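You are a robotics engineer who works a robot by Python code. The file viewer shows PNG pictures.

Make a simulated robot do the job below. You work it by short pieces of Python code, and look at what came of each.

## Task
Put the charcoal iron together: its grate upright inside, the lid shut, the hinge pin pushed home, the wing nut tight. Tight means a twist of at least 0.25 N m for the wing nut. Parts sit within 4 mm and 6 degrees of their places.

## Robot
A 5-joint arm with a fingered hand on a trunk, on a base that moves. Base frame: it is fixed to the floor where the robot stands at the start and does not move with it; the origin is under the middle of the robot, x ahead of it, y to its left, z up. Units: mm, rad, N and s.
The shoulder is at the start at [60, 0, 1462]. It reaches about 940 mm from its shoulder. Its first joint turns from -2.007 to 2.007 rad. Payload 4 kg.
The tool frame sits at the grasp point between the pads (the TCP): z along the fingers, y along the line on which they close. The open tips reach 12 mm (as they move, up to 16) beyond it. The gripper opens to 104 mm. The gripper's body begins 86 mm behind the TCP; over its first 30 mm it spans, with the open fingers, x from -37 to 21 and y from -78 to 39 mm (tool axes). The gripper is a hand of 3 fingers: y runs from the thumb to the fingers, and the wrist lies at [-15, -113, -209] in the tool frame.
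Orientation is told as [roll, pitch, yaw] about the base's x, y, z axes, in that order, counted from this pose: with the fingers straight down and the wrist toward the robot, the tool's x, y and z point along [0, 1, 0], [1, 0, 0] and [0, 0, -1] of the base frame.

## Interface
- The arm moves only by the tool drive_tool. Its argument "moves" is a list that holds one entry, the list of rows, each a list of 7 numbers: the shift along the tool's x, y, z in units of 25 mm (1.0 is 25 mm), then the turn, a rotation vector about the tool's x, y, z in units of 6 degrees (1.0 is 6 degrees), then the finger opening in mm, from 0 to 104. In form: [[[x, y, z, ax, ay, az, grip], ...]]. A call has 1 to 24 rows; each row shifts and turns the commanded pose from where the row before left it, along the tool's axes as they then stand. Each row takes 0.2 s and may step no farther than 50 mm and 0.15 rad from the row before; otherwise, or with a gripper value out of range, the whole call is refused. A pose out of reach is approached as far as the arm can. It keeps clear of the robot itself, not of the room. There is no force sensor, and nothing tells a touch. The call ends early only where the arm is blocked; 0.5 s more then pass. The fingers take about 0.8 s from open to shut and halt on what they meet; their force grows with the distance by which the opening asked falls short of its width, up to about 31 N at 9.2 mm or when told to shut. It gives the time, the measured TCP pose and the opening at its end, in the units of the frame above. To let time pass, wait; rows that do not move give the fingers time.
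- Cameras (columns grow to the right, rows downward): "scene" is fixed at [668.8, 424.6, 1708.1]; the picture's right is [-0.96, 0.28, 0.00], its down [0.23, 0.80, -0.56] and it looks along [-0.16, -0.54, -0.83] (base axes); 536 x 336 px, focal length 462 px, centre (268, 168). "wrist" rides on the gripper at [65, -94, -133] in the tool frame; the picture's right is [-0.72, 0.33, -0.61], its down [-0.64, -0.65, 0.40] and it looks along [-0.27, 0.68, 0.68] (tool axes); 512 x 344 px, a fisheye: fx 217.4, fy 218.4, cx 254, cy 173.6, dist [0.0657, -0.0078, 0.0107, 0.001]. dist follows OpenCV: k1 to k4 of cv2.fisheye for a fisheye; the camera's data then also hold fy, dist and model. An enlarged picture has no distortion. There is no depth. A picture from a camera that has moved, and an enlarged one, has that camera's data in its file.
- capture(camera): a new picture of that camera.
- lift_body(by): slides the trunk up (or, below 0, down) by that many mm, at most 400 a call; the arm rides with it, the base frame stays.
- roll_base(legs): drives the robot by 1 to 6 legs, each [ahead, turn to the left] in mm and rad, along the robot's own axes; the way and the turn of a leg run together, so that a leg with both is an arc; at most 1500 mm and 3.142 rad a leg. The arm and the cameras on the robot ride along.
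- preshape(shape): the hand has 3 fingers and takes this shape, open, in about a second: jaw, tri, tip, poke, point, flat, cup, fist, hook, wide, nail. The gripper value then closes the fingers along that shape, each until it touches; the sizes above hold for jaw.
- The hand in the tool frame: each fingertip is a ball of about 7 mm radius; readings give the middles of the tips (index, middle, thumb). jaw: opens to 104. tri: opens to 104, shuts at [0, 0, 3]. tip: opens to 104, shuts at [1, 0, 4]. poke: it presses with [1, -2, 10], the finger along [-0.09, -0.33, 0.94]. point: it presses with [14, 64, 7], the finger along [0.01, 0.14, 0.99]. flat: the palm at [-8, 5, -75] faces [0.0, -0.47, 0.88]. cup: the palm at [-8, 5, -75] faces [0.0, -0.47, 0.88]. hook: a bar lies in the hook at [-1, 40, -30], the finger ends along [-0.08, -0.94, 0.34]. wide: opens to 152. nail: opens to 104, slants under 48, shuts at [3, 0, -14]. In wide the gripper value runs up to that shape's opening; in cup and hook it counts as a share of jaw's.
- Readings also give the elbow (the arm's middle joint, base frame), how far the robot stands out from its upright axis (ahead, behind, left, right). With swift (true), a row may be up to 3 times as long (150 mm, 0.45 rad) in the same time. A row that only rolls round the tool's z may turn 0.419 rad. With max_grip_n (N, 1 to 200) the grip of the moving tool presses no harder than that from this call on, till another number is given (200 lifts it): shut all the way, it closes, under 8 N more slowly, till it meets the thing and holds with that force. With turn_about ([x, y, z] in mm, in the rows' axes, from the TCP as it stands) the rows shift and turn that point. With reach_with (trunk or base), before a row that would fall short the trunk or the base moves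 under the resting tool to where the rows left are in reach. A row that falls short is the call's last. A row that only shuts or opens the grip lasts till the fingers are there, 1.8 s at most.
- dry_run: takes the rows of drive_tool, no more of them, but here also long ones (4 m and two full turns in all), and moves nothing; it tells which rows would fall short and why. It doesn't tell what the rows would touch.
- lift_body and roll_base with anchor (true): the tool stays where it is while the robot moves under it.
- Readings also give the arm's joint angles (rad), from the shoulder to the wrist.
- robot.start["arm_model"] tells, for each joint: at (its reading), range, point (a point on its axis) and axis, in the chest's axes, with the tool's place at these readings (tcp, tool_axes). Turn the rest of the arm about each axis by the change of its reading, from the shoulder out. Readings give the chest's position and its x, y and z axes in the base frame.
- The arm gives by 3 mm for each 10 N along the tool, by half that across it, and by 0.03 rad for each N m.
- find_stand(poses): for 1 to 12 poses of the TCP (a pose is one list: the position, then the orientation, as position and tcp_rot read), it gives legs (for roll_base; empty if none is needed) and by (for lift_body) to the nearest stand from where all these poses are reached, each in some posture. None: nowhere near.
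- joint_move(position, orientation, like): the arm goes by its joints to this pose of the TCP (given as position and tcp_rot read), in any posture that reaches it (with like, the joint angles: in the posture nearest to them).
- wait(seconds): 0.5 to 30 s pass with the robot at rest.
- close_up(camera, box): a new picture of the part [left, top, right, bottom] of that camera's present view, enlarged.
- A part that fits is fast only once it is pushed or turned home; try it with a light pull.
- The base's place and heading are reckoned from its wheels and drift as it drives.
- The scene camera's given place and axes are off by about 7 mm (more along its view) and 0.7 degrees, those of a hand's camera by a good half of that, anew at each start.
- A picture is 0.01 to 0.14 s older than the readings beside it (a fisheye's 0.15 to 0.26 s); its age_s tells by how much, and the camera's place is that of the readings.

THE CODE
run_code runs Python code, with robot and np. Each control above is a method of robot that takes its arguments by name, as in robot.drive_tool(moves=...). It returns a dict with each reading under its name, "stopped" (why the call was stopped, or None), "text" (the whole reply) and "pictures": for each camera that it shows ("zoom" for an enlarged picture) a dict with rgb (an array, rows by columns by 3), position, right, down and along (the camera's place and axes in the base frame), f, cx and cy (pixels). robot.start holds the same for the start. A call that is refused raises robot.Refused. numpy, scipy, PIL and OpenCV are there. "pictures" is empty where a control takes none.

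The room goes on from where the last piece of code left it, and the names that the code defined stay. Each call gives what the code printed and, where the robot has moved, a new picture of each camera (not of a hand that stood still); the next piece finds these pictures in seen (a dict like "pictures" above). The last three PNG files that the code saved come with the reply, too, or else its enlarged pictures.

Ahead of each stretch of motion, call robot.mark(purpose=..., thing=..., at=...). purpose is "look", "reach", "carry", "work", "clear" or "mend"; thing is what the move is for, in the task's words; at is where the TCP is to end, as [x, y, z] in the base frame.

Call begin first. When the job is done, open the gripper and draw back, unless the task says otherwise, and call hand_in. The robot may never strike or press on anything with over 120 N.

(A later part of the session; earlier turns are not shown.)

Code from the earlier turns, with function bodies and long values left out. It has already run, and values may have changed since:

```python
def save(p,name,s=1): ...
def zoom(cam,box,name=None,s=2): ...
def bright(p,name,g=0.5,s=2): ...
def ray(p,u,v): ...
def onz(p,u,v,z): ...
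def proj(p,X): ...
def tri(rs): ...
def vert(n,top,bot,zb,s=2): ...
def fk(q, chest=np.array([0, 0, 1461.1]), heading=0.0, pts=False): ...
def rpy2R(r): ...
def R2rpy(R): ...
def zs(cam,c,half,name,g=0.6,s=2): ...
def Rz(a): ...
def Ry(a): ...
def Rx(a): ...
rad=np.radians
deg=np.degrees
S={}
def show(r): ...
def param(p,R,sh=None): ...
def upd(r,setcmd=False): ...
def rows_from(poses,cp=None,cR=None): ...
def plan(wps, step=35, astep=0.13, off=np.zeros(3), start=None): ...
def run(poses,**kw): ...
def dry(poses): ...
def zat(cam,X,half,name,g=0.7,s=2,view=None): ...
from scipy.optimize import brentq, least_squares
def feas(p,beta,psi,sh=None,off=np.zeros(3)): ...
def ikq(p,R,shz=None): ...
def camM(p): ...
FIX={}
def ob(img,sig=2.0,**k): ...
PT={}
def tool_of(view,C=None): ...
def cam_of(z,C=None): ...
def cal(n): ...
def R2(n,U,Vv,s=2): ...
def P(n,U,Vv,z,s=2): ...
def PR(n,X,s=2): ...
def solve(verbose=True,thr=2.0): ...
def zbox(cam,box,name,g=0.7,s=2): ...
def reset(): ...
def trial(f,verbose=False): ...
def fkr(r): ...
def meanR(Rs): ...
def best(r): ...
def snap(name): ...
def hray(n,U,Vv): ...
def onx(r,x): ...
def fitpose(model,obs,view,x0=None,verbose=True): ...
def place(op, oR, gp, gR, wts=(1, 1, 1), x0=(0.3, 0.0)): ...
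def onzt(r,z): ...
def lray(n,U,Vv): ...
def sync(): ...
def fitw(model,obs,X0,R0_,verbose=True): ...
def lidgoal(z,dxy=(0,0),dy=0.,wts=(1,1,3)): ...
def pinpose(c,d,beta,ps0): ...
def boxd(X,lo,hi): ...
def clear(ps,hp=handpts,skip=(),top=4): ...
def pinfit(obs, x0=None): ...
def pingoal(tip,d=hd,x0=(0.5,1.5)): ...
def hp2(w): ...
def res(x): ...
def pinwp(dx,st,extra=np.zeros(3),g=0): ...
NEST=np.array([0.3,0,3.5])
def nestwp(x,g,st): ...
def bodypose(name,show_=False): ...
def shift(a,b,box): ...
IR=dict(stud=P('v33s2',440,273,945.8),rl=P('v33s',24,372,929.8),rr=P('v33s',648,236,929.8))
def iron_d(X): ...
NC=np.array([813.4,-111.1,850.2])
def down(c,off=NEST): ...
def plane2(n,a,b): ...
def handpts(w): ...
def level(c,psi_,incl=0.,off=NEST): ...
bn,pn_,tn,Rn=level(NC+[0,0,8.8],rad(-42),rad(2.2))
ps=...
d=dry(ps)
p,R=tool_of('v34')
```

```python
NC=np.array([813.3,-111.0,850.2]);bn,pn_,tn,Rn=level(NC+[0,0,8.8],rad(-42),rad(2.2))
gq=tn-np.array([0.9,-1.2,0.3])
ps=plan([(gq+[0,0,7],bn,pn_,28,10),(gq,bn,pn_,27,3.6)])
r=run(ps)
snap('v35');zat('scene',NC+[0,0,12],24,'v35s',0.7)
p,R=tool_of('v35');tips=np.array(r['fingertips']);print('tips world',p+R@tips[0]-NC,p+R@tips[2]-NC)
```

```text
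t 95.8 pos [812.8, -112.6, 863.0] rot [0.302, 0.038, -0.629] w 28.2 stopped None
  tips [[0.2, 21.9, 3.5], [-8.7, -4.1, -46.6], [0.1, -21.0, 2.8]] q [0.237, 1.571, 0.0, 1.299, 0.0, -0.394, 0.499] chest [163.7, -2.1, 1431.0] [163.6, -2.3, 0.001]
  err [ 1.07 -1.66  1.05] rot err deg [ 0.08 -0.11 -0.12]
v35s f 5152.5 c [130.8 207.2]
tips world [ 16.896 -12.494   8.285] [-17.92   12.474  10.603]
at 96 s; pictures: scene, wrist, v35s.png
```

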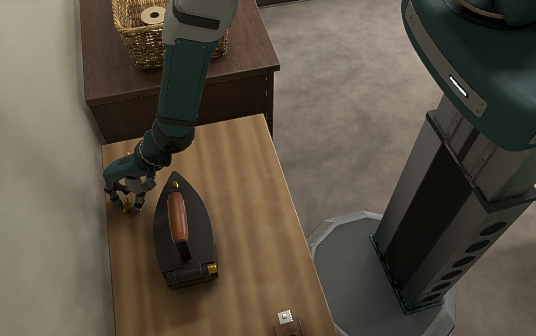

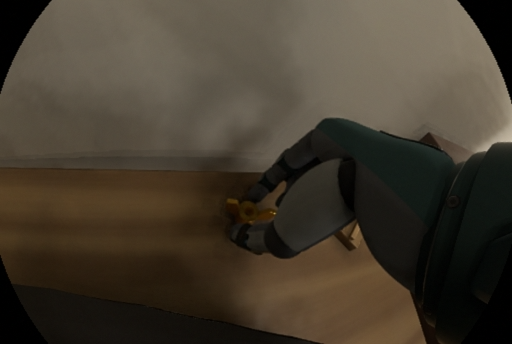

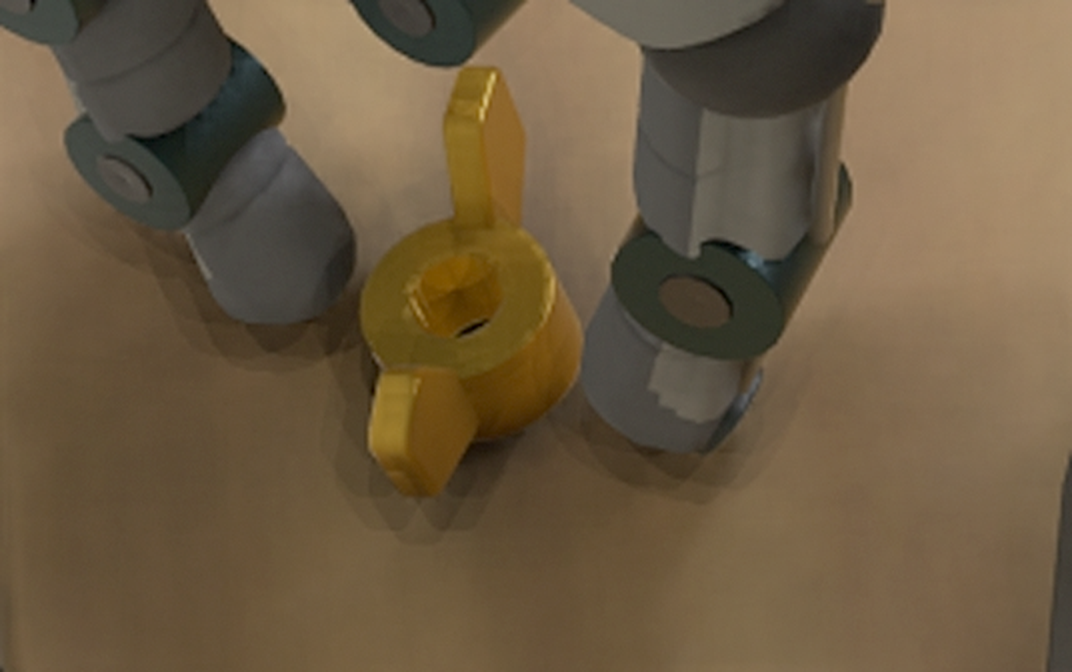

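```python
g2=gq+[0.2,0,-0.9]
ps=plan([(g2,bn,pn_,21)]);ps+=[(ps[-1][0],ps[-1][1],0)]*2
r=run(ps,max_grip_n=10);r=upd(robot.wait(seconds=0.5));show(r)
robot.mark(purpose='carry',thing='wing nut',at=[703,-85,957])
ps=plan([(g2+[0,0,10],bn,pn_,0,5),(g2+[-4,-2,50],bn,pn_,0,14)])
r=run(ps);r=upd(robot.wait(seconds=0.5))
snap('v36');c=S['p']+S['R']@NEST;zat('wrist',c+[0,0,4],38,'v36_w',0.7);zat('scene',c+[0,0,4],24,'v36s',0.7)
```

```text
t 97.3 pos [812.6, -112.2, 861.6] rot [0.301, 0.038, -0.63] w 18.8 stopped None
  tips [[1.2, 12.6, 2.9], [-7.9, -2.9, -58.2], [0.0, -14.1, 1.8]] q [0.239, 1.574, 0.0, 1.295, 0.0, -0.396, 0.499] chest [163.6, -2.1, 1431.0] [163.6, -2.3, 0.001]
  err [ 0.67 -1.26  0.55] rot err deg [ 0.03 -0.08 -0.17]
t 97.8 pos [812.6, -112.2, 861.6] rot [0.301, 0.038, -0.63] w 18.8 stopped None
  tips [[1.2, 12.6, 2.9], [-7.9, -2.9, -58.2], [0.0, -14.1, 1.8]] q [0.239, 1.574, 0.0, 1.295, 0.0, -0.396, 0.499] chest [163.6, -2.1, 1431.0] [163.6, -2.3, 0.001]
  err [ 0.67 -1.26  0.55] rot err deg [ 0.03 -0.08 -0.17]
t 99.3 pos [807.8, -114.6, 911.4] rot [0.302, 0.037, -0.631] w 18.8 stopped None
  tips [[1.2, 12.6, 2.9], [-7.9, -2.9, -58.2], [0.0, -14.1, 1.8]] q [0.243, 1.424, 0.0, 1.461, 0.0, -0.414, 0.496] chest [163.6, -2.0, 1431.0] [163.6, -2.3, 0.001]
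  err [-0.13 -1.66  0.35] rot err deg [ 0.2  -0.19 -0.17]
v36_w f 1401.4 c [248.2 214.2]
v36s f 5152.5 c [126.  193.8]
at 100 s; pictures: scene, wrist, v36_w.png, v36s.png
```

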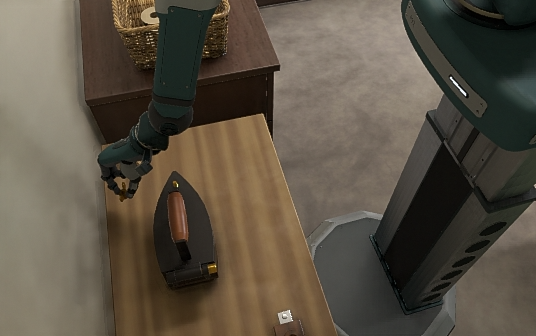

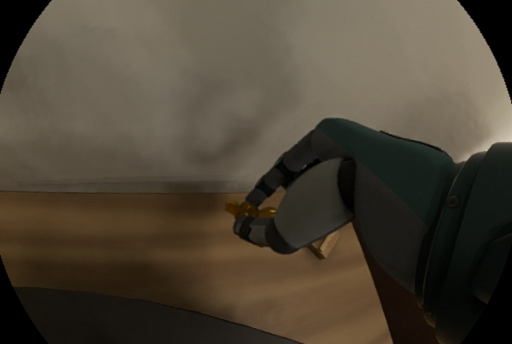

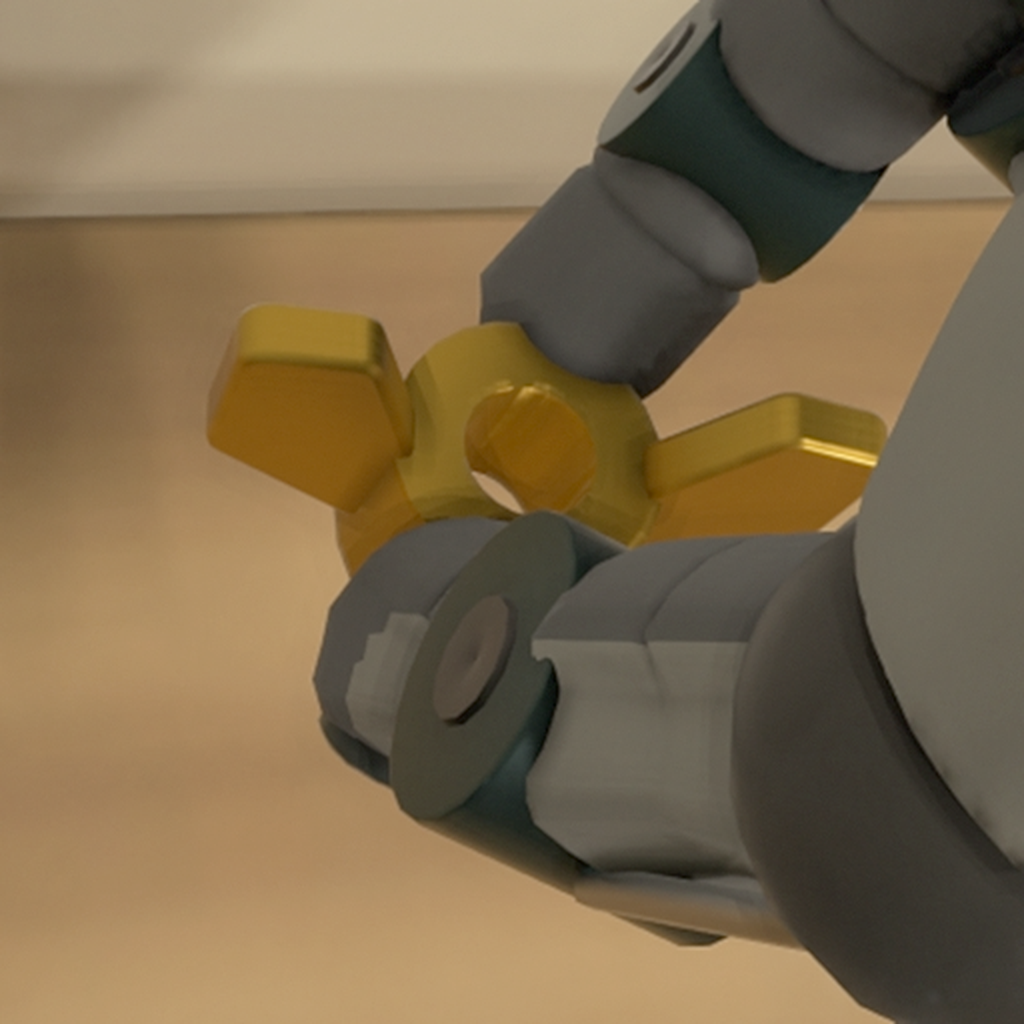

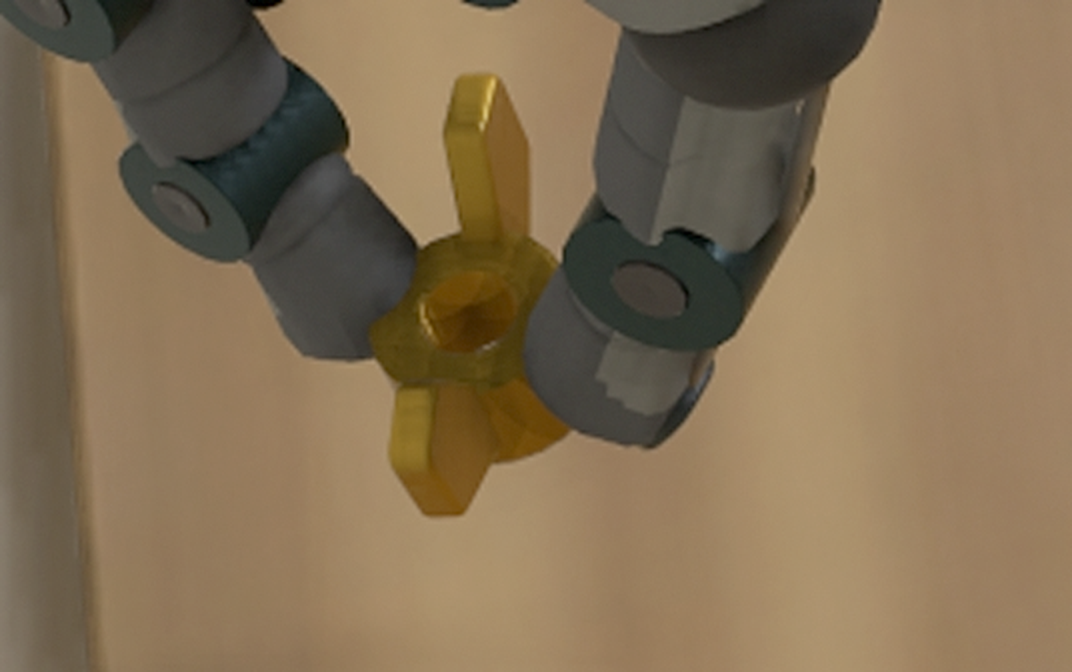

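```python
NM=dict(top=np.array([0,0,11.9]),N=np.array([13.35,0,21.5]),F=np.array([-13.35,0,21.5]),No=np.array([20.3,0,20.4]),Fo=np.array([-20.3,0,20.4]),Nl=np.array([19.5,0,9.6]),Nl2=np.array([19.6,1.8,9.6]))
print('check on table');fitw(NM,[('v34_w','top',551,436),('v34_w','N',413,345),('v34_w','F',771,427),('v34_w','No',312,333),('v34_w','Nl2',283,420),('v35s','top',458,296),('v35s','N',399,377),('v35s','F',463,122),('v35s','Fo',479,70),('v35s','Nl',420,492)],NC,Rz(rad(69.3)))
on=[('v36_w','top',531,450),('v36_w','N',372,341),('v36_w','F',797,419),('v36_w','No',250,331),('v36_w','Nl2',208,440),('v36s','top',467,311),('v36s','N',415,392),('v36s','F',465,128),('v36s','Fo',478,78),('v36s','Nl',443,513)]
no,nR=fitw(NM,on,NC+[-4,-2,50],Rz(rad(69.3)));print('axis',nR[:,2],deg(np.arccos(nR[2,2])))
p,R=tool_of('v36');npt=R.T@(no-p);nRt=R.T@nR;print(npt,p-S['cp'])
```

```text
check on table
origin [ 813.02 -110.98  850.38] rot deg [ 0.31  1.01 70.92] res [[1.0, 2.0], [-1.0, 2.0], [-6.0, -3.0], [0.0, -1.0], [1.0, -1.0], [0.0, 1.0], [1.0, -4.0], [-1.0, 1.0], [2.0, -5.0], [-0.0, 1.0]]
origin [ 809.7  -111.44  900.14] rot deg [ 0.37 -0.37 74.79] res [[-1.0, 2.0], [-0.0, 2.0], [-2.0, 2.0], [-1.0, -1.0], [-0.0, 1.0], [-1.0, -1.0], [-1.0, -10.0], [-3.0, 0.0], [-1.0, -8.0], [-5.0, -3.0]]
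axis [-0.001 -0.008  1.   ] 0.48382310678372076
[-0.874 -0.667 11.286] [ 1.156 -1.155  0.091]
at 100 s; pictures: none, as the robot has not moved
```

```python
ST=np.array([703.8,-84.1,945.9]);dcp=np.array([0.8,-1.1,0.2])
def nutgoal(c,ps0=pn_):
    s=least_squares(lambda x:(feas(c,x[0],x[1],off=npt)@nRt)[:2,2],[bn,ps0]);R=feas(c,*s.x,off=npt);return s.x[0],s.x[1],c-R@npt,R
b2,p2,t2,R2_=nutgoal(ST+[0,0,3.5]-dcp);print(deg(b2),deg(p2),t2)
ps=plan([([790,-118,965],bn,pn_,0,28),([740,-102,990],b2,p2,0,28),(t2+[2,-1,16],b2,p2,0,22),(t2,b2,p2,0,6)]);clear(ps,handpts,top=5);d=dry(ps)
if 'would fall short' not in d['text']:
    r=run(ps);r=upd(robot.wait(seconds=0.5))
    snap('v37');zat('wrist',ST+[0,0,10],38,'v37_w',0.7);zat('scene',ST+[0,0,8],22,'v37s',0.7)
```

```text
38.3404600069681 -41.30597585942386 [702.433 -85.575 960.229]
[(('itip', 'body'), (16.2, 10)), (('ttip', 'body'), (16.7, 10)), (('ipip', 'wall'), (27.0, 0)), (('imcp', 'wall'), (28.5, 0)), (('idip', 'body'), (29.8, 10))]
every row is in reach
fingertips at the last pose, as now bent (base frame): [[714.0, -93.0, 958.0], [687.0, -106.0, 1014.0], [692.0, -78.0, 960.0]]
t 102.2 pos [702.2, -85.2, 961.5] rot [0.294, 0.033, -0.621] w 18.8 stopped None
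  tips [[1.2, 12.6, 2.9], [-7.9, -2.9, -58.2], [1.2, -14.3, 2.0]] q [0.237, 1.211, 0.0, 1.96, 0.0, -0.7, 0.487] chest [163.7, -2.0, 1431.0] [163.6, -2.3, 0.001]
  err [-0.23  0.38  1.27] rot err deg [ 0.03 -0.01 -0.17]
v37_w f 1390.9 c [243.4 216.9]
v37s f 5619.2 c [177.8 181.9]
at 103 s; pictures: scene, wrist, v37_w.png, v37s.png
```

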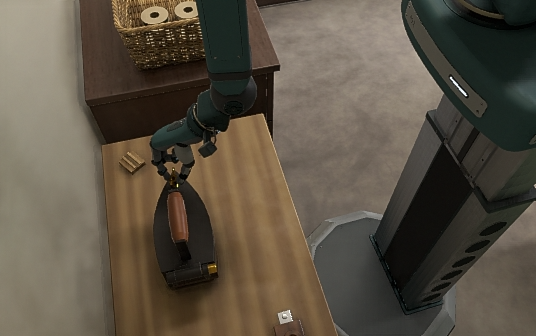

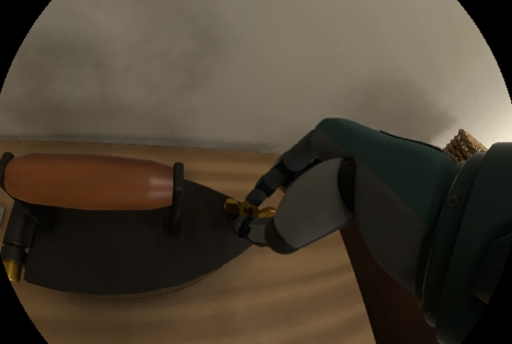

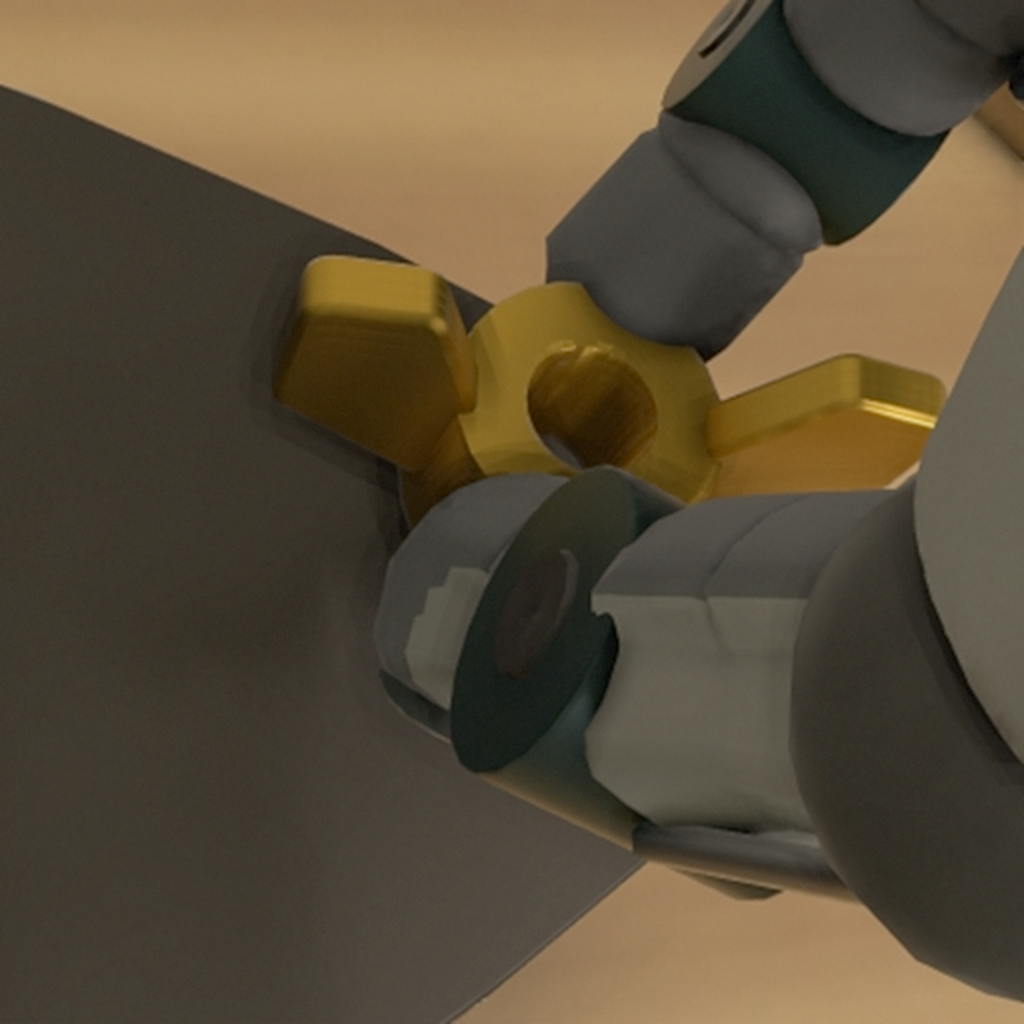

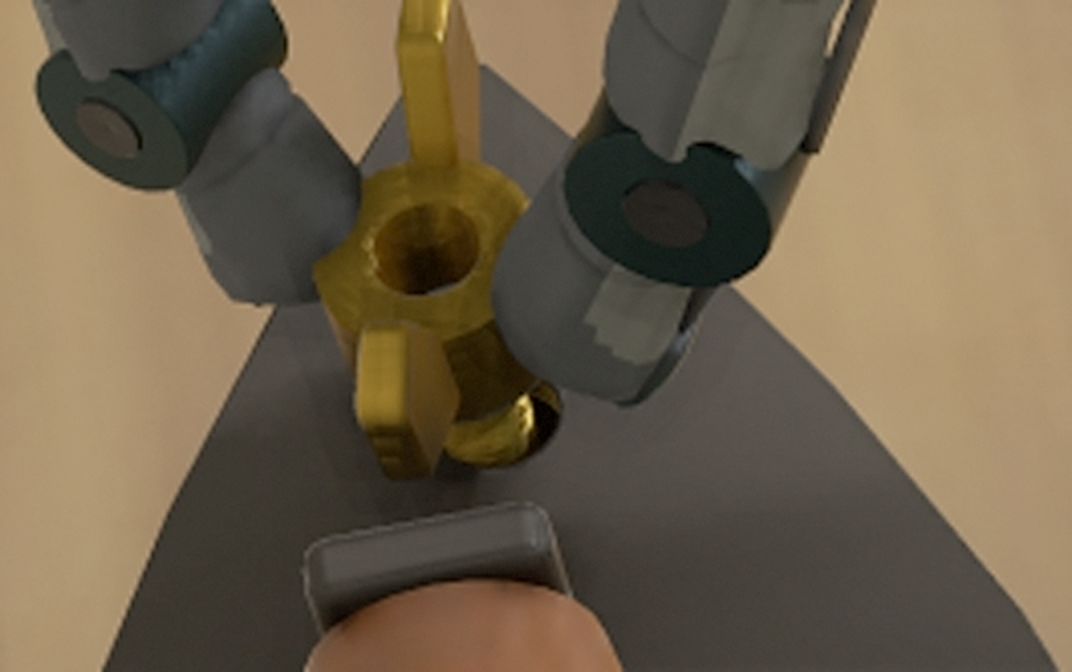

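```python
ob('v20_stud',6,stud2=(810,545));ob('v19_lid',1.5,stud2=(874,881))
zat('wrist',[706,-24,1005],25,'v37_post',0.6)
solve(['stud'],thr=4)
zs_=PT['stud2'][2];print('stud now',P('v34s2',447,261,zs_),'base',P('v37s',487,432,zs_-12.5),P('v34s2',468,333,zs_-12.5))
on=[('v37_w','top',592,408),('v37_w','N',436,294),('v37_w','F',858,379),('v37_w','No',313,283),('v37_w','Nl2',274,394),('v37s','top',428,250),('v37s','N',383,332),('v37s','F',422,36),('v37s','Nl',408,475)]
no,nR=fitw(NM,on,ST+[0,0,4],Rz(rad(75)));print('axis',nR[:,2],no-P('v34s2',447,261,zs_))
p,R=tool_of('v37');print(R.T@(no-p),npt,p-S['cp'])
```

```text
v37_post f 1910.0 c [170.6 183.7]
rms 0.63 scene [-2.6  8.3  1.  -0.7  1.8 -5.2] [1.  0.9 1.1 1.3 1.  0.9] wrist [ 1.  -3.7  2.  -5.1 -2.5  9.7] [0.3 0.3 0.5 1.3 1.2 1.2]
  v0 [ 0.1  0.1 -0.2 -0.2  0.1 -0.1]
  v1 [ 0.5 -0.1  0.1 -3.1 -1.3 -8.7]
  v10 [ 0.2 -0.1  0.1  0.  -0.   0.7]
  v11 [-0.1 -0.2  0.3  0.6 -0.4  0.1]
  v12 [ 0.1 -0.  -0.1  0.1  0.1 -0.1]
  v13 [-0.6  0.1 -0.1  0.   0.6  0.4]
  v19 [-0.3 -0.2 -0.3  0.9  0.2 -0. ]
  v2 [-0.  -0.4 -0.1  0.7  0.4  1.5]
  v20 [-0.1  0.   0.5 -0.9  0.5 -0.1]
  v22 [-0.5  0.1 -0.4  0.8  0.7  0.7]
  v23 [-0.3  0.7 -0.2  0.   0.2  0.5]
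  v34 [ 0.1 -0.1  0.   0.  -0.  -0.1]
  v4 [ 0.  -0.2 -0.1 -0.8 -0.3  0.1]
  v5 [ 0.3 -0.4  0.2  0.5  0.1 -0.3]
  v6 [-0.2 -0.1  0.1  0.2 -0.2  0.1]
  v7 [-0.1  0.2  0.1  0.2 -0.5 -0.6]
  v8 [ 0.9  0.6  0.3 -0.1  0.2 -0.6]
  v9 [ 0.1  0.1 -0.  -0.   0.2  0. ]
stud [698.5 -85.2 946.2] [0.3 0.3 0.5]
stud2 [699.7 -85.2 946.3] [0.3 0.3 0.5]
stud now [703.764 -83.736 946.287] base [703.585 -82.992 933.787] [703.859 -83.516 933.787]
origin [703.49 -82.81 949.82] rot deg [ 0.55  1.56 74.02] res [[3.0, 2.0], [-2.0, 1.0], [-3.0, -0.0], [0.0, -2.0], [0.0, 1.0], [-1.0, -2.0], [2.0, -4.0], [-0.0, 5.0], [-1.0, -0.0]]
axis [0.026 0.008 1.   ] [-0.271  0.921  3.53 ]
[-1.142 -0.47  11.483] [-0.874 -0.667 11.286] [0.427 0.444 0.885]
at 103 s; pictures: v37_post.png
```

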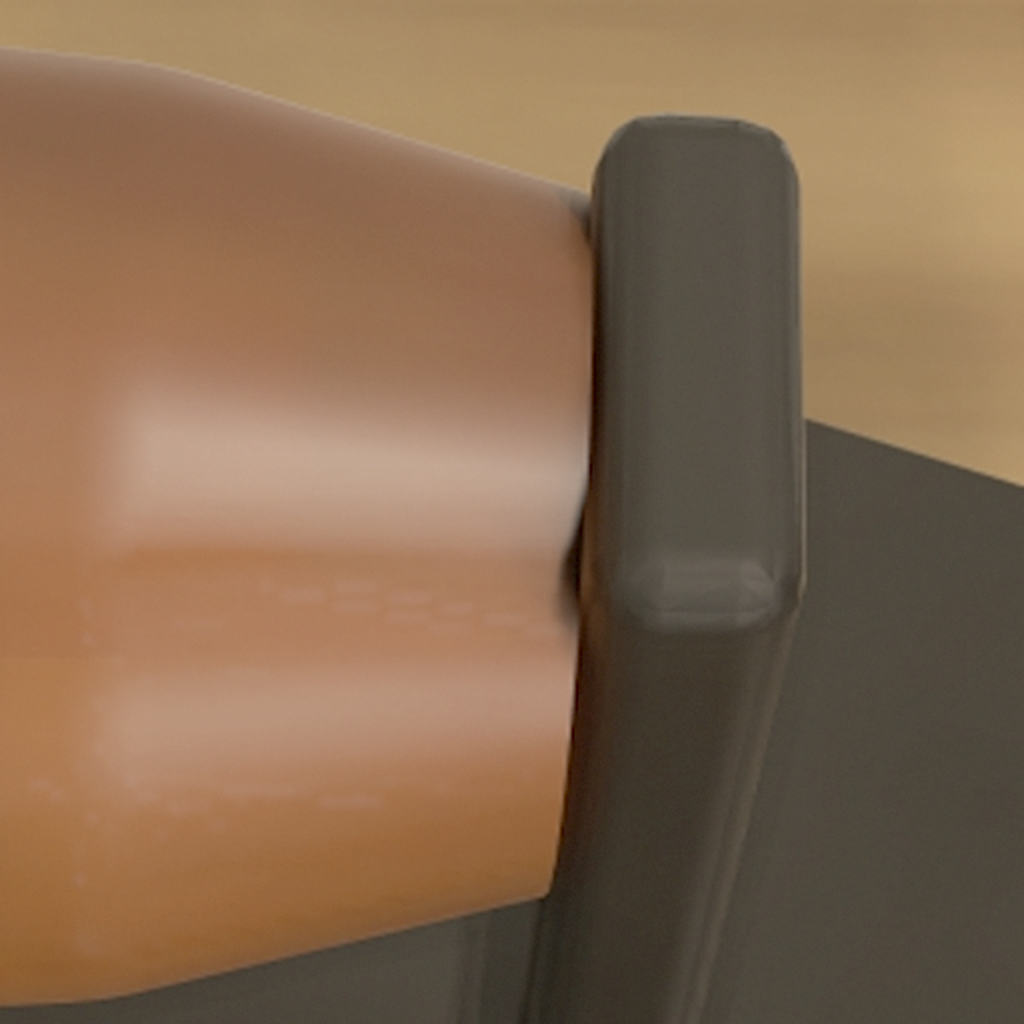

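```python
ST=P('v34s2',447,261,zs_);t3=t2+[0.1,-1.0,0]
ps=plan([(t3+[0,0,-2],b2,p2,0,1.5),(t3+[0,0,-7.5],b2,p2,0,1.5)])
r=run(ps);r=upd(robot.wait(seconds=0.5));show(r)
snap('v38');zat('wrist',ST+[0,0,6],38,'v38_w',0.7);zat('scene',ST+[0,0,8],22,'v38s',0.7)
```

```text
t 104.2 pos [703.1, -87.1, 954.7] rot [0.294, 0.033, -0.621] w 18.8 stopped None
  tips [[1.2, 12.6, 2.9], [-7.9, -2.9, -58.2], [1.2, -14.3, 2.0]] q [0.241, 1.232, 0.0, 1.943, 0.0, -0.702, 0.485] chest [163.7, -2.0, 1431.0] [163.6, -2.3, 0.001]
  err [ 0.57 -0.52  1.97] rot err deg [ 0.1  -0.03 -0.15]
t 104.7 pos [703.1, -87.2, 954.7] rot [0.294, 0.033, -0.621] w 18.8 stopped None
  tips [[1.2, 12.6, 2.9], [-7.9, -2.9, -58.2], [1.2, -14.3, 2.0]] q [0.241, 1.232, 0.0, 1.941, 0.0, -0.703, 0.485] chest [163.7, -2.0, 1431.0] [163.6, -2.3, 0.001]
  err [ 0.57 -0.62  1.97] rot err deg [ 0.1  -0.03 -0.15]
v38_w f 1388.8 c [242.1 217.6]
v38s f 5622.8 c [177.8 181.9]
at 105 s; pictures: scene, wrist, v38_w.png, v38s.png
```

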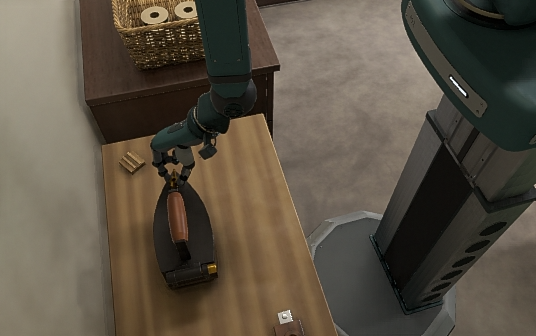

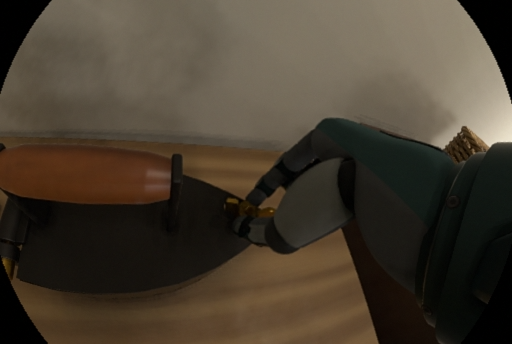

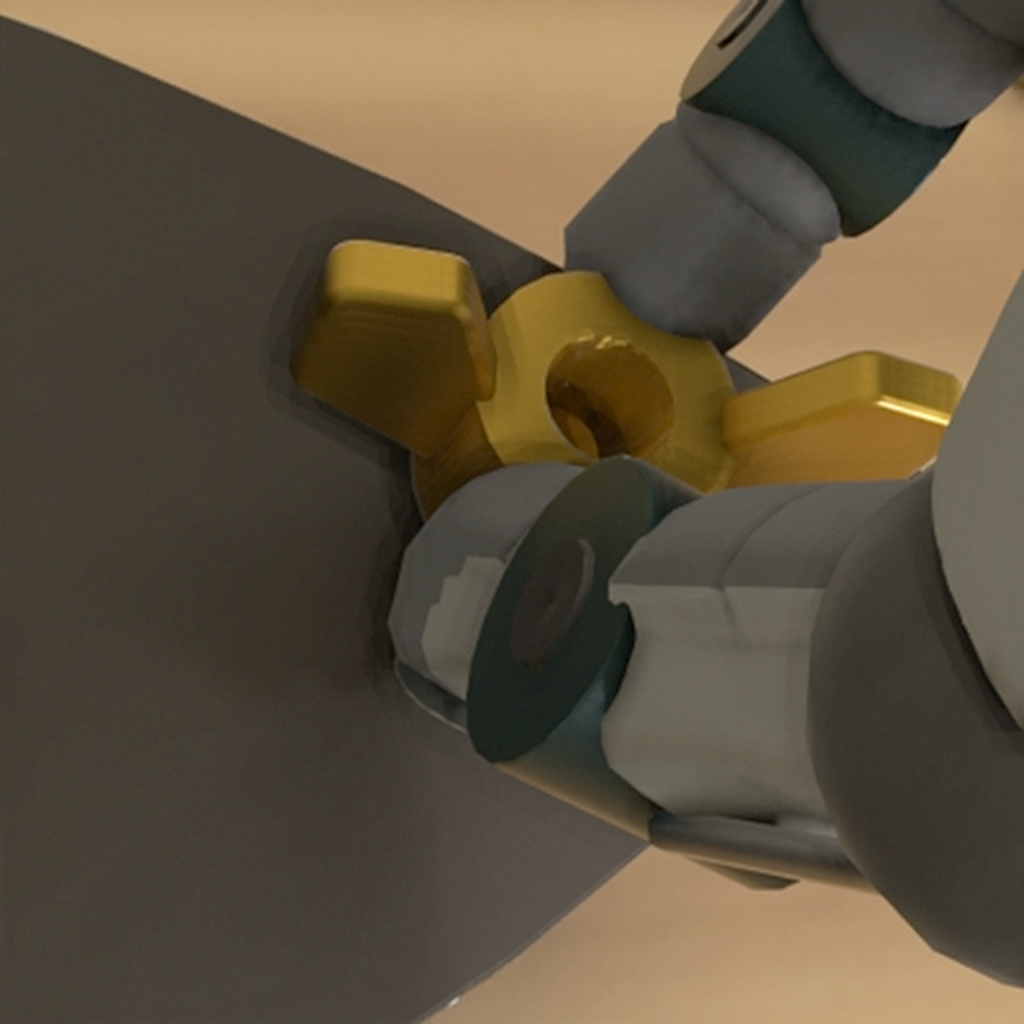

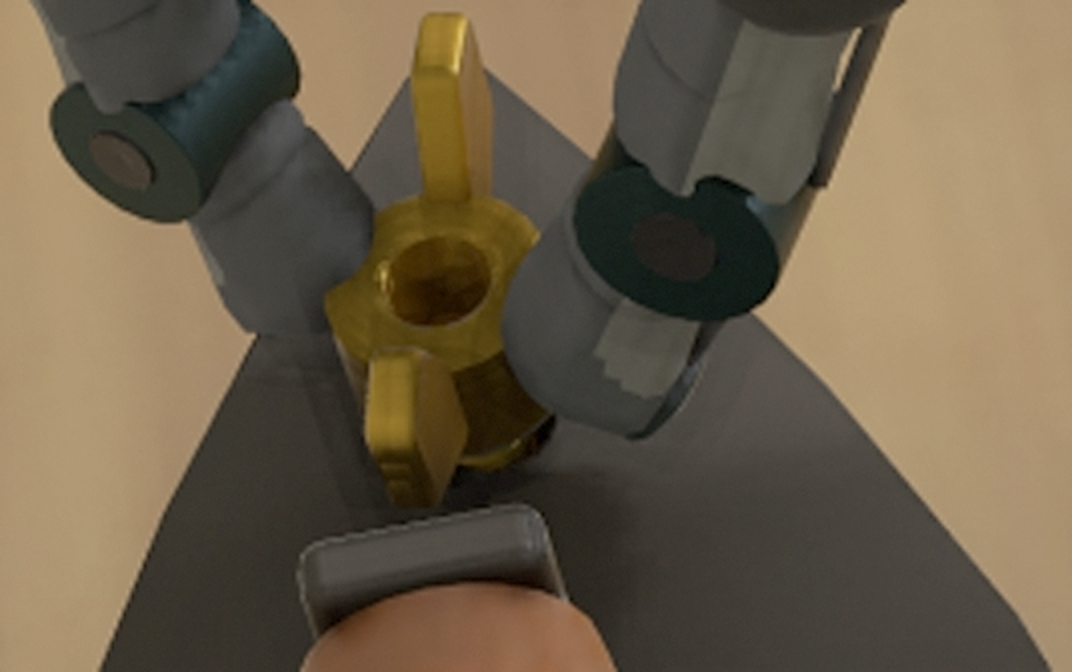

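```python
on=[('v38_w','top',610,399),('v38_w','N',459,283),('v38_w','F',873,376),('v38_w','No',337,268),('v38_w','Nl2',293,375),('v38s','top',438,283),('v38s','N',394,360),('v38s','F',436,70),('v38s','Fo',443,17),('v38s','Nl',418,503)]
no,nR=fitw(NM,on,ST+[0,0,-3],Rz(rad(75)));print('axis',nR[:,2],no-ST)
print('post now',P('v38s',424,540,1010),'before',P('v37s',430,537,1010),P('v34s2',425,425,1010))
```

```text
origin [703.98 -84.42 942.31] rot deg [ 1.51 -0.55 73.88] res [[-1.0, 1.0], [-1.0, 1.0], [-3.0, -0.0], [1.0, -1.0], [-1.0, 4.0], [-3.0, -4.0], [-0.0, -8.0], [-3.0, 3.0], [2.0, -7.0], [-6.0, -3.0]]
axis [ 0.008 -0.025  1.   ] [ 0.214 -0.689 -3.974]
post now [ 705.936  -24.298 1010.   ] before [ 705.463  -24.52  1010.   ] [ 705.33   -24.551 1010.   ]
at 105 s; pictures: none, as the robot has not moved
```

```python
robot.mark(purpose='work',thing='wing nut',at=[703,-86,952])
ps=plan([(t3+[0,0.4,-10],b2,p2,0,1.3)])
r=run(ps)
snap('v39');zat('scene',ST+[0,0,8],22,'v39s',0.7)
```

```text
t 105.4 pos [703.2, -86.8, 950.5] rot [0.293, 0.031, -0.621] w 18.5 stopped None
  tips [[1.2, 12.6, 2.9], [-7.9, -2.9, -58.2], [1.2, -14.3, 2.0]] q [0.241, 1.239, 0.0, 1.936, 0.0, -0.705, 0.485] chest [163.8, -1.6, 1431.0] [163.6, -2.3, 0.001]
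  err [ 0.67 -0.62  0.27] rot err deg [-0.04 -0.08 -0.16]
v39s f 5622.8 c [177.8 181.9]
at 105 s; pictures: scene, wrist, v39s.png
```

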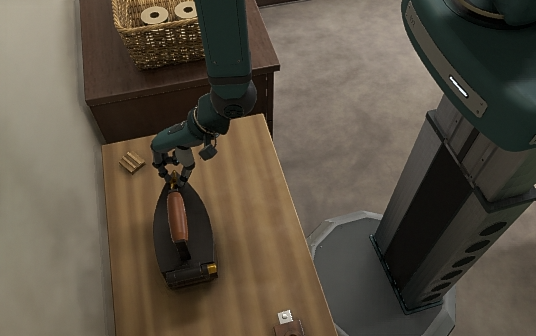

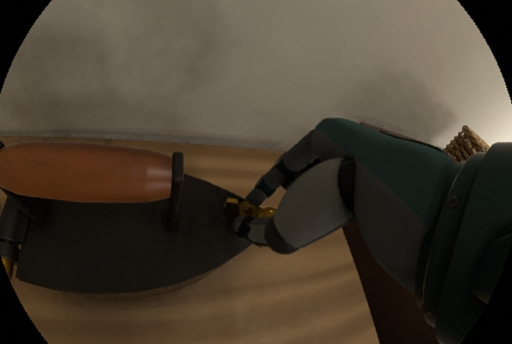

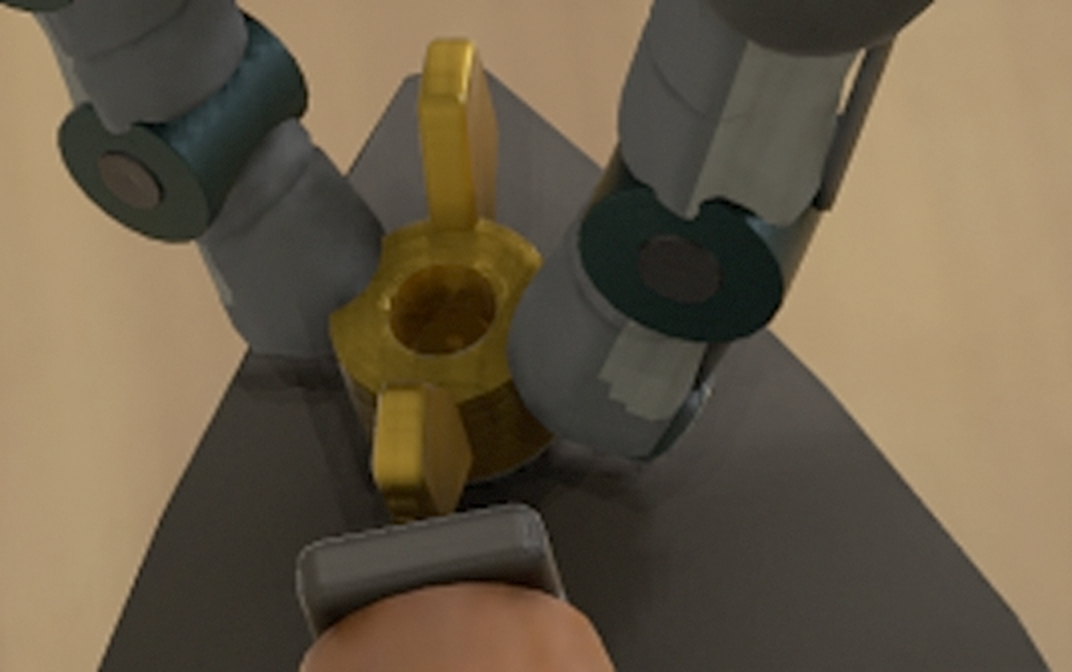

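```python
ps=plan([(t3+[0,0.4,-14.5],b2,p2,0,1.5)])
r=run(ps);r=upd(robot.wait(seconds=0.5));show(r)
snap('v40');zat('wrist',ST+[0,0,0],38,'v40_w',0.7);zat('scene',ST+[0,0,8],22,'v40s',0.7)
```

```text
t 106.4 pos [702.7, -88.6, 949.4] rot [0.296, 0.03, -0.622] w 18.9 stopped None
  tips [[0.8, 12.2, 3.0], [-7.9, -2.9, -58.2], [1.7, -14.1, 1.7]] q [0.241, 1.246, 0.0, 1.93, 0.0, -0.707, 0.485] chest [163.7, 0.7, 1430.8] [163.6, -2.3, 0.001]
  err [ 0.17 -2.42  3.67] rot err deg [ 0.06 -0.23 -0.22]
t 106.9 pos [702.7, -88.6, 949.3] rot [0.296, 0.03, -0.622] w 18.9 stopped None
  tips [[0.8, 12.2, 3.0], [-7.9, -2.9, -58.2], [1.7, -14.1, 1.7]] q [0.241, 1.246, 0.0, 1.93, 0.0, -0.707, 0.485] chest [163.8, 0.6, 1430.7] [163.6, -2.3, 0.001]
  err [ 0.17 -2.42  3.57] rot err deg [ 0.06 -0.23 -0.22]
v40_w f 1386.8 c [240.9 217.9]
v40s f 5622.8 c [177.8 181.9]
at 107 s; pictures: scene, wrist, v40_w.png, v40s.png
```

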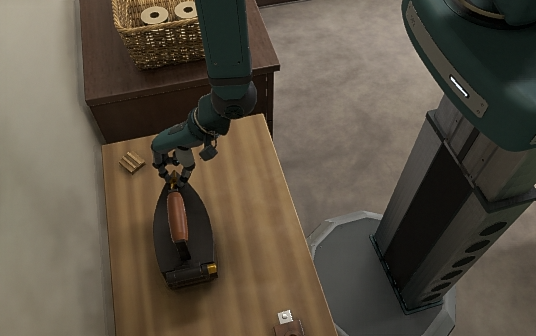

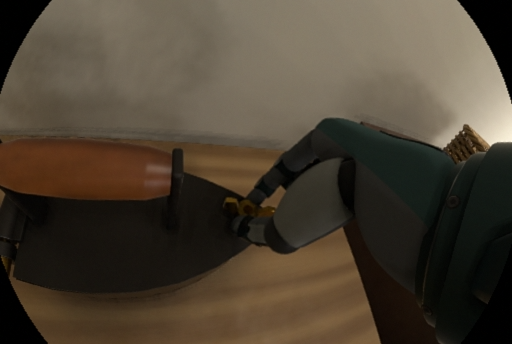

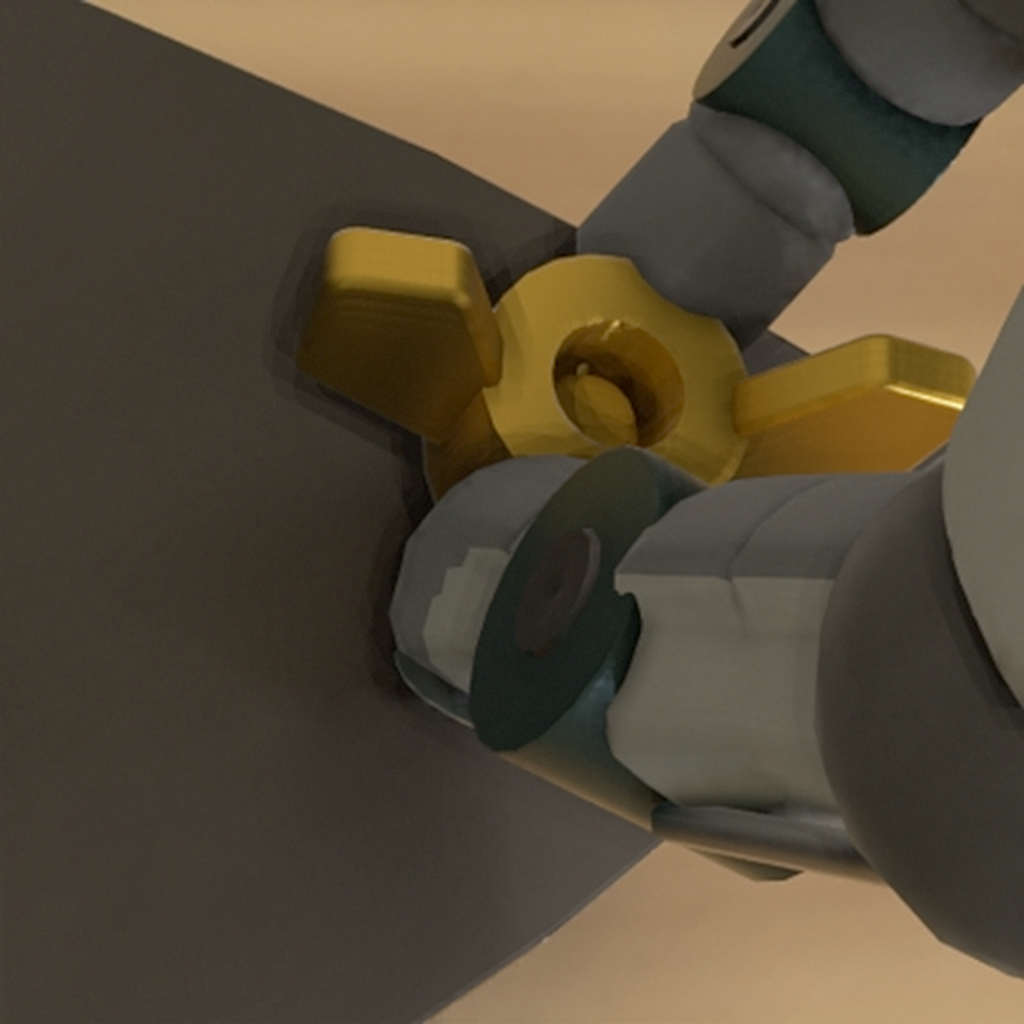

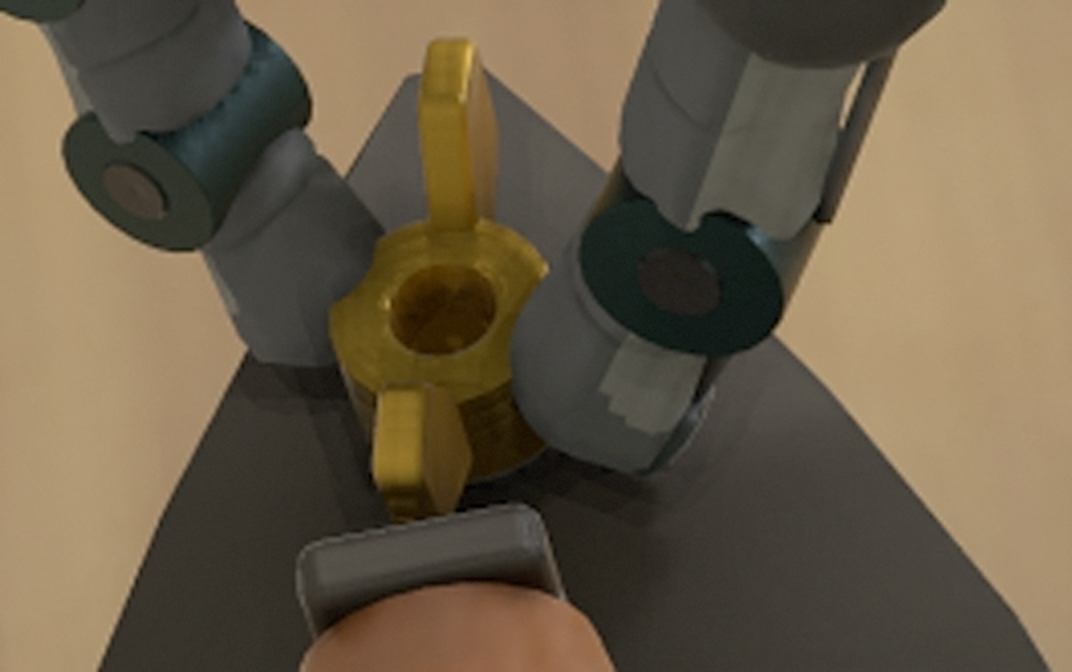

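```python
on=[('v40_w','top',619,384),('v40_w','N',461,269),('v40_w','F',887,359),('v40_w','No',337,255),('v40_w','Nl2',297,366),('v40s','top',443,310),('v40s','N',400,394),('v40s','F',441,98),('v40s','Fo',448,43)]
no,nR=fitw(NM,on,ST+[0,0,-7],Rz(rad(75)));print('axis',nR[:,2],no-ST)
AX=np.array([704.2,-83.7,0]);IT=np.array([0.,39.,3.7]);dcp=np.array([0.5,-0.6,0.7])
def crankpose(ang,rr,z,g=64):
    c=AX+[rr*np.cos(ang),rr*np.sin(ang),z]-dcp;R=feas(c,b2,p2,off=IT);return (c-R@IT,R,g)
def crank(a0,a1,z0,z1,rr=19.2,st=20):
    n=int(np.ceil(abs(a1-a0)/st));return [crankpose(rad(a0+(a1-a0)*i/n),rr,z0+(z1-z0)*i/n) for i in range(1,n+1)]
up=S['cp']+[0,0,4]
ps=[(S['cp']+[0,0,2.5],S['cR'].copy(),40),(up,S['cR'].copy(),64),(up+[0,0,1],S['cR'].copy(),64),(up+[0,0,2],S['cR'].copy(),64)]
ps+=[crankpose(rad(-40),30,950),crankpose(rad(-48),22.5,950),crankpose(rad(-60),19.5,950)]+crank(-60,-436,950,950)
clear(ps,handpts,top=5);d=dry(ps)
if 'would fall short' not in d['text']:
    r=run(ps[:7],max_grip_n=200)
    snap('v41');zat('scene',ST+[0,0,8],22,'v41s',0.7);zat('wrist',ST+[0,0,0],38,'v41_w',0.7)
```

```text
origin [704.28 -84.73 938.17] rot deg [-0.14  0.53 73.58] res [[-1.0, 1.0], [-2.0, 1.0], [-8.0, -0.0], [1.0, -1.0], [1.0, 0.0], [-2.0, -2.0], [0.0, -7.0], [-2.0, 5.0], [3.0, -5.0]]
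axis [0.006 0.007 1.   ] [ 0.518 -0.997 -8.114]
[(('ttip', 'body'), (5.1, 0)), (('itip', 'body'), (5.4, 0)), (('idip', 'body'), (19.6, 0)), (('tip_', 'body'), (23.2, 0)), (('itip', 'postF'), (29.6, 17))]
every row is in reach
fingertips at the last pose, as now bent (base frame): [[687.0, -87.0, 953.0], [661.0, -100.0, 1009.0], [666.0, -71.0, 955.0]]
t 108.7 pos [681.9, -79.9, 955.0] rot [0.296, 0.033, -0.618] w 64.3 stopped None
  tips [[0.5, 38.0, 3.7], [-9.4, -3.8, -46.4], [-0.5, -40.6, 3.2]] q [0.236, 1.223, 0.0, 2.011, 0.0, -0.763, 0.49] chest [164.6, -1.5, 1431.9] [163.6, -2.3, 0.001]
  err [ 0.77 -1.52  0.84] rot err deg [-0.02 -0.05 -0.06]
v41s f 5622.8 c [177.8 181.9]
v41_w f 1418.6 c [243.6 197.9]
at 109 s; pictures: scene, wrist, v41s.png, v41_w.png
```

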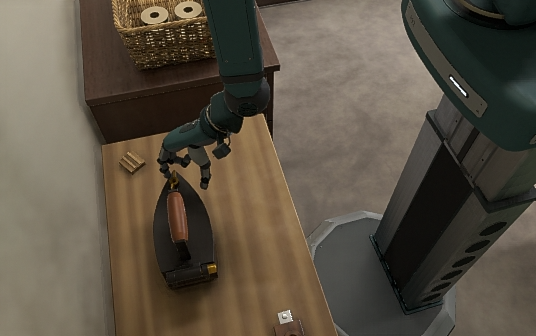

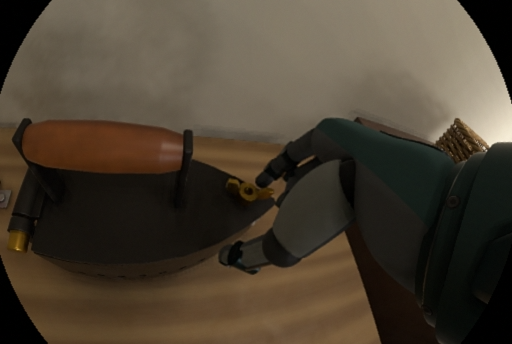

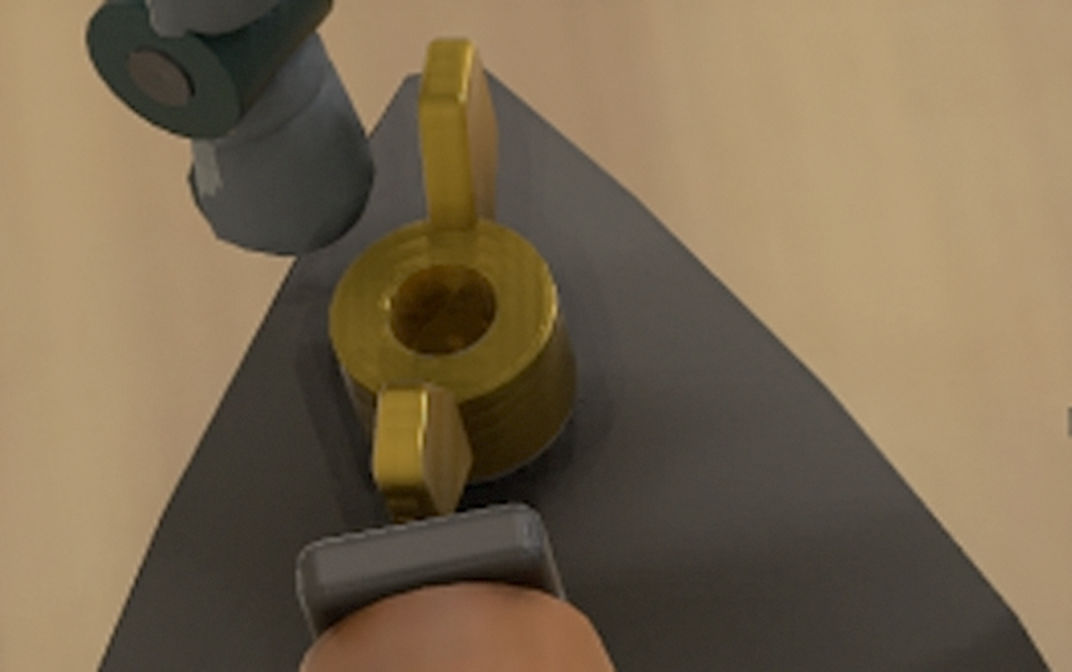

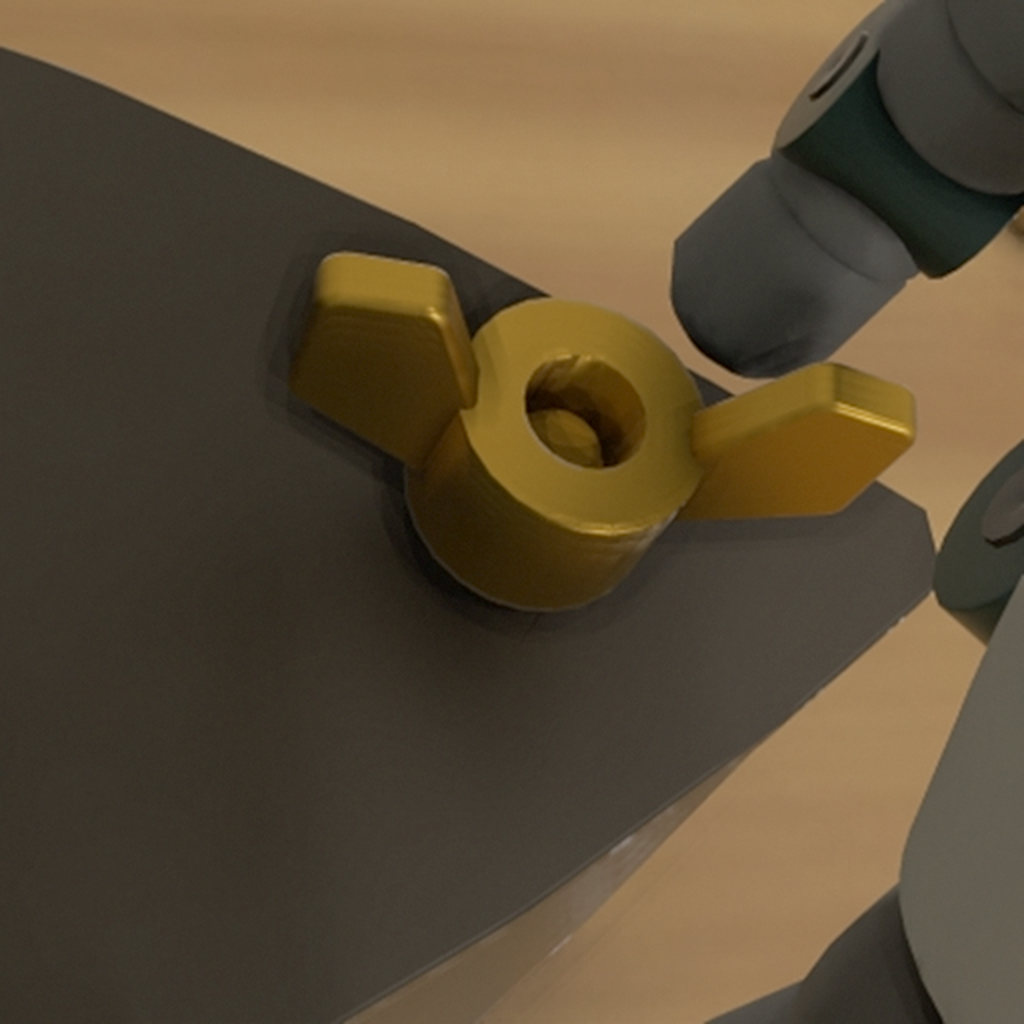

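```python
def nuth(img,U,Vv,ax=None):
    ax=AX if ax is None else ax;o,d=R2(img,U,Vv);t=((ax[:2]-o[:2])@d[:2])/(d[:2]@d[:2]);X=o+t*d;return X-[ax[0],ax[1],11.9]
print(nuth('v41s',443,310))
dcp=np.array([0.6,-1.0,0.8])
ps=crank(-60,-258,950,950)
r=run(ps)
snap('v42');zat('scene',ST+[0,0,8],22,'v42s',0.7);zat('wrist',ST+[0,0,0],38,'v42_w',0.7)
```

```text
[ -0.063  -0.005 939.263]
t 111.2 pos [665.5, -45.4, 955.8] rot [0.336, 0.049, -0.608] w 62.2 stopped None
  tips [[-0.2, 35.3, 3.2], [-9.4, -3.8, -46.4], [-0.2, -38.9, 3.5]] q [0.171, 1.227, 0.0, 2.07, 0.0, -0.827, 0.559] chest [164.1, -1.7, 1431.9] [163.5, -2.3, 0.001]
  err [-1.44 -2.4   1.14] rot err deg [ 0.05 -0.13 -0.41]
v42s f 5622.8 c [177.8 181.9]
v42_w f 1425.2 c [273.6 184.2]
at 112 s; pictures: scene, wrist, v42s.png, v42_w.png
```

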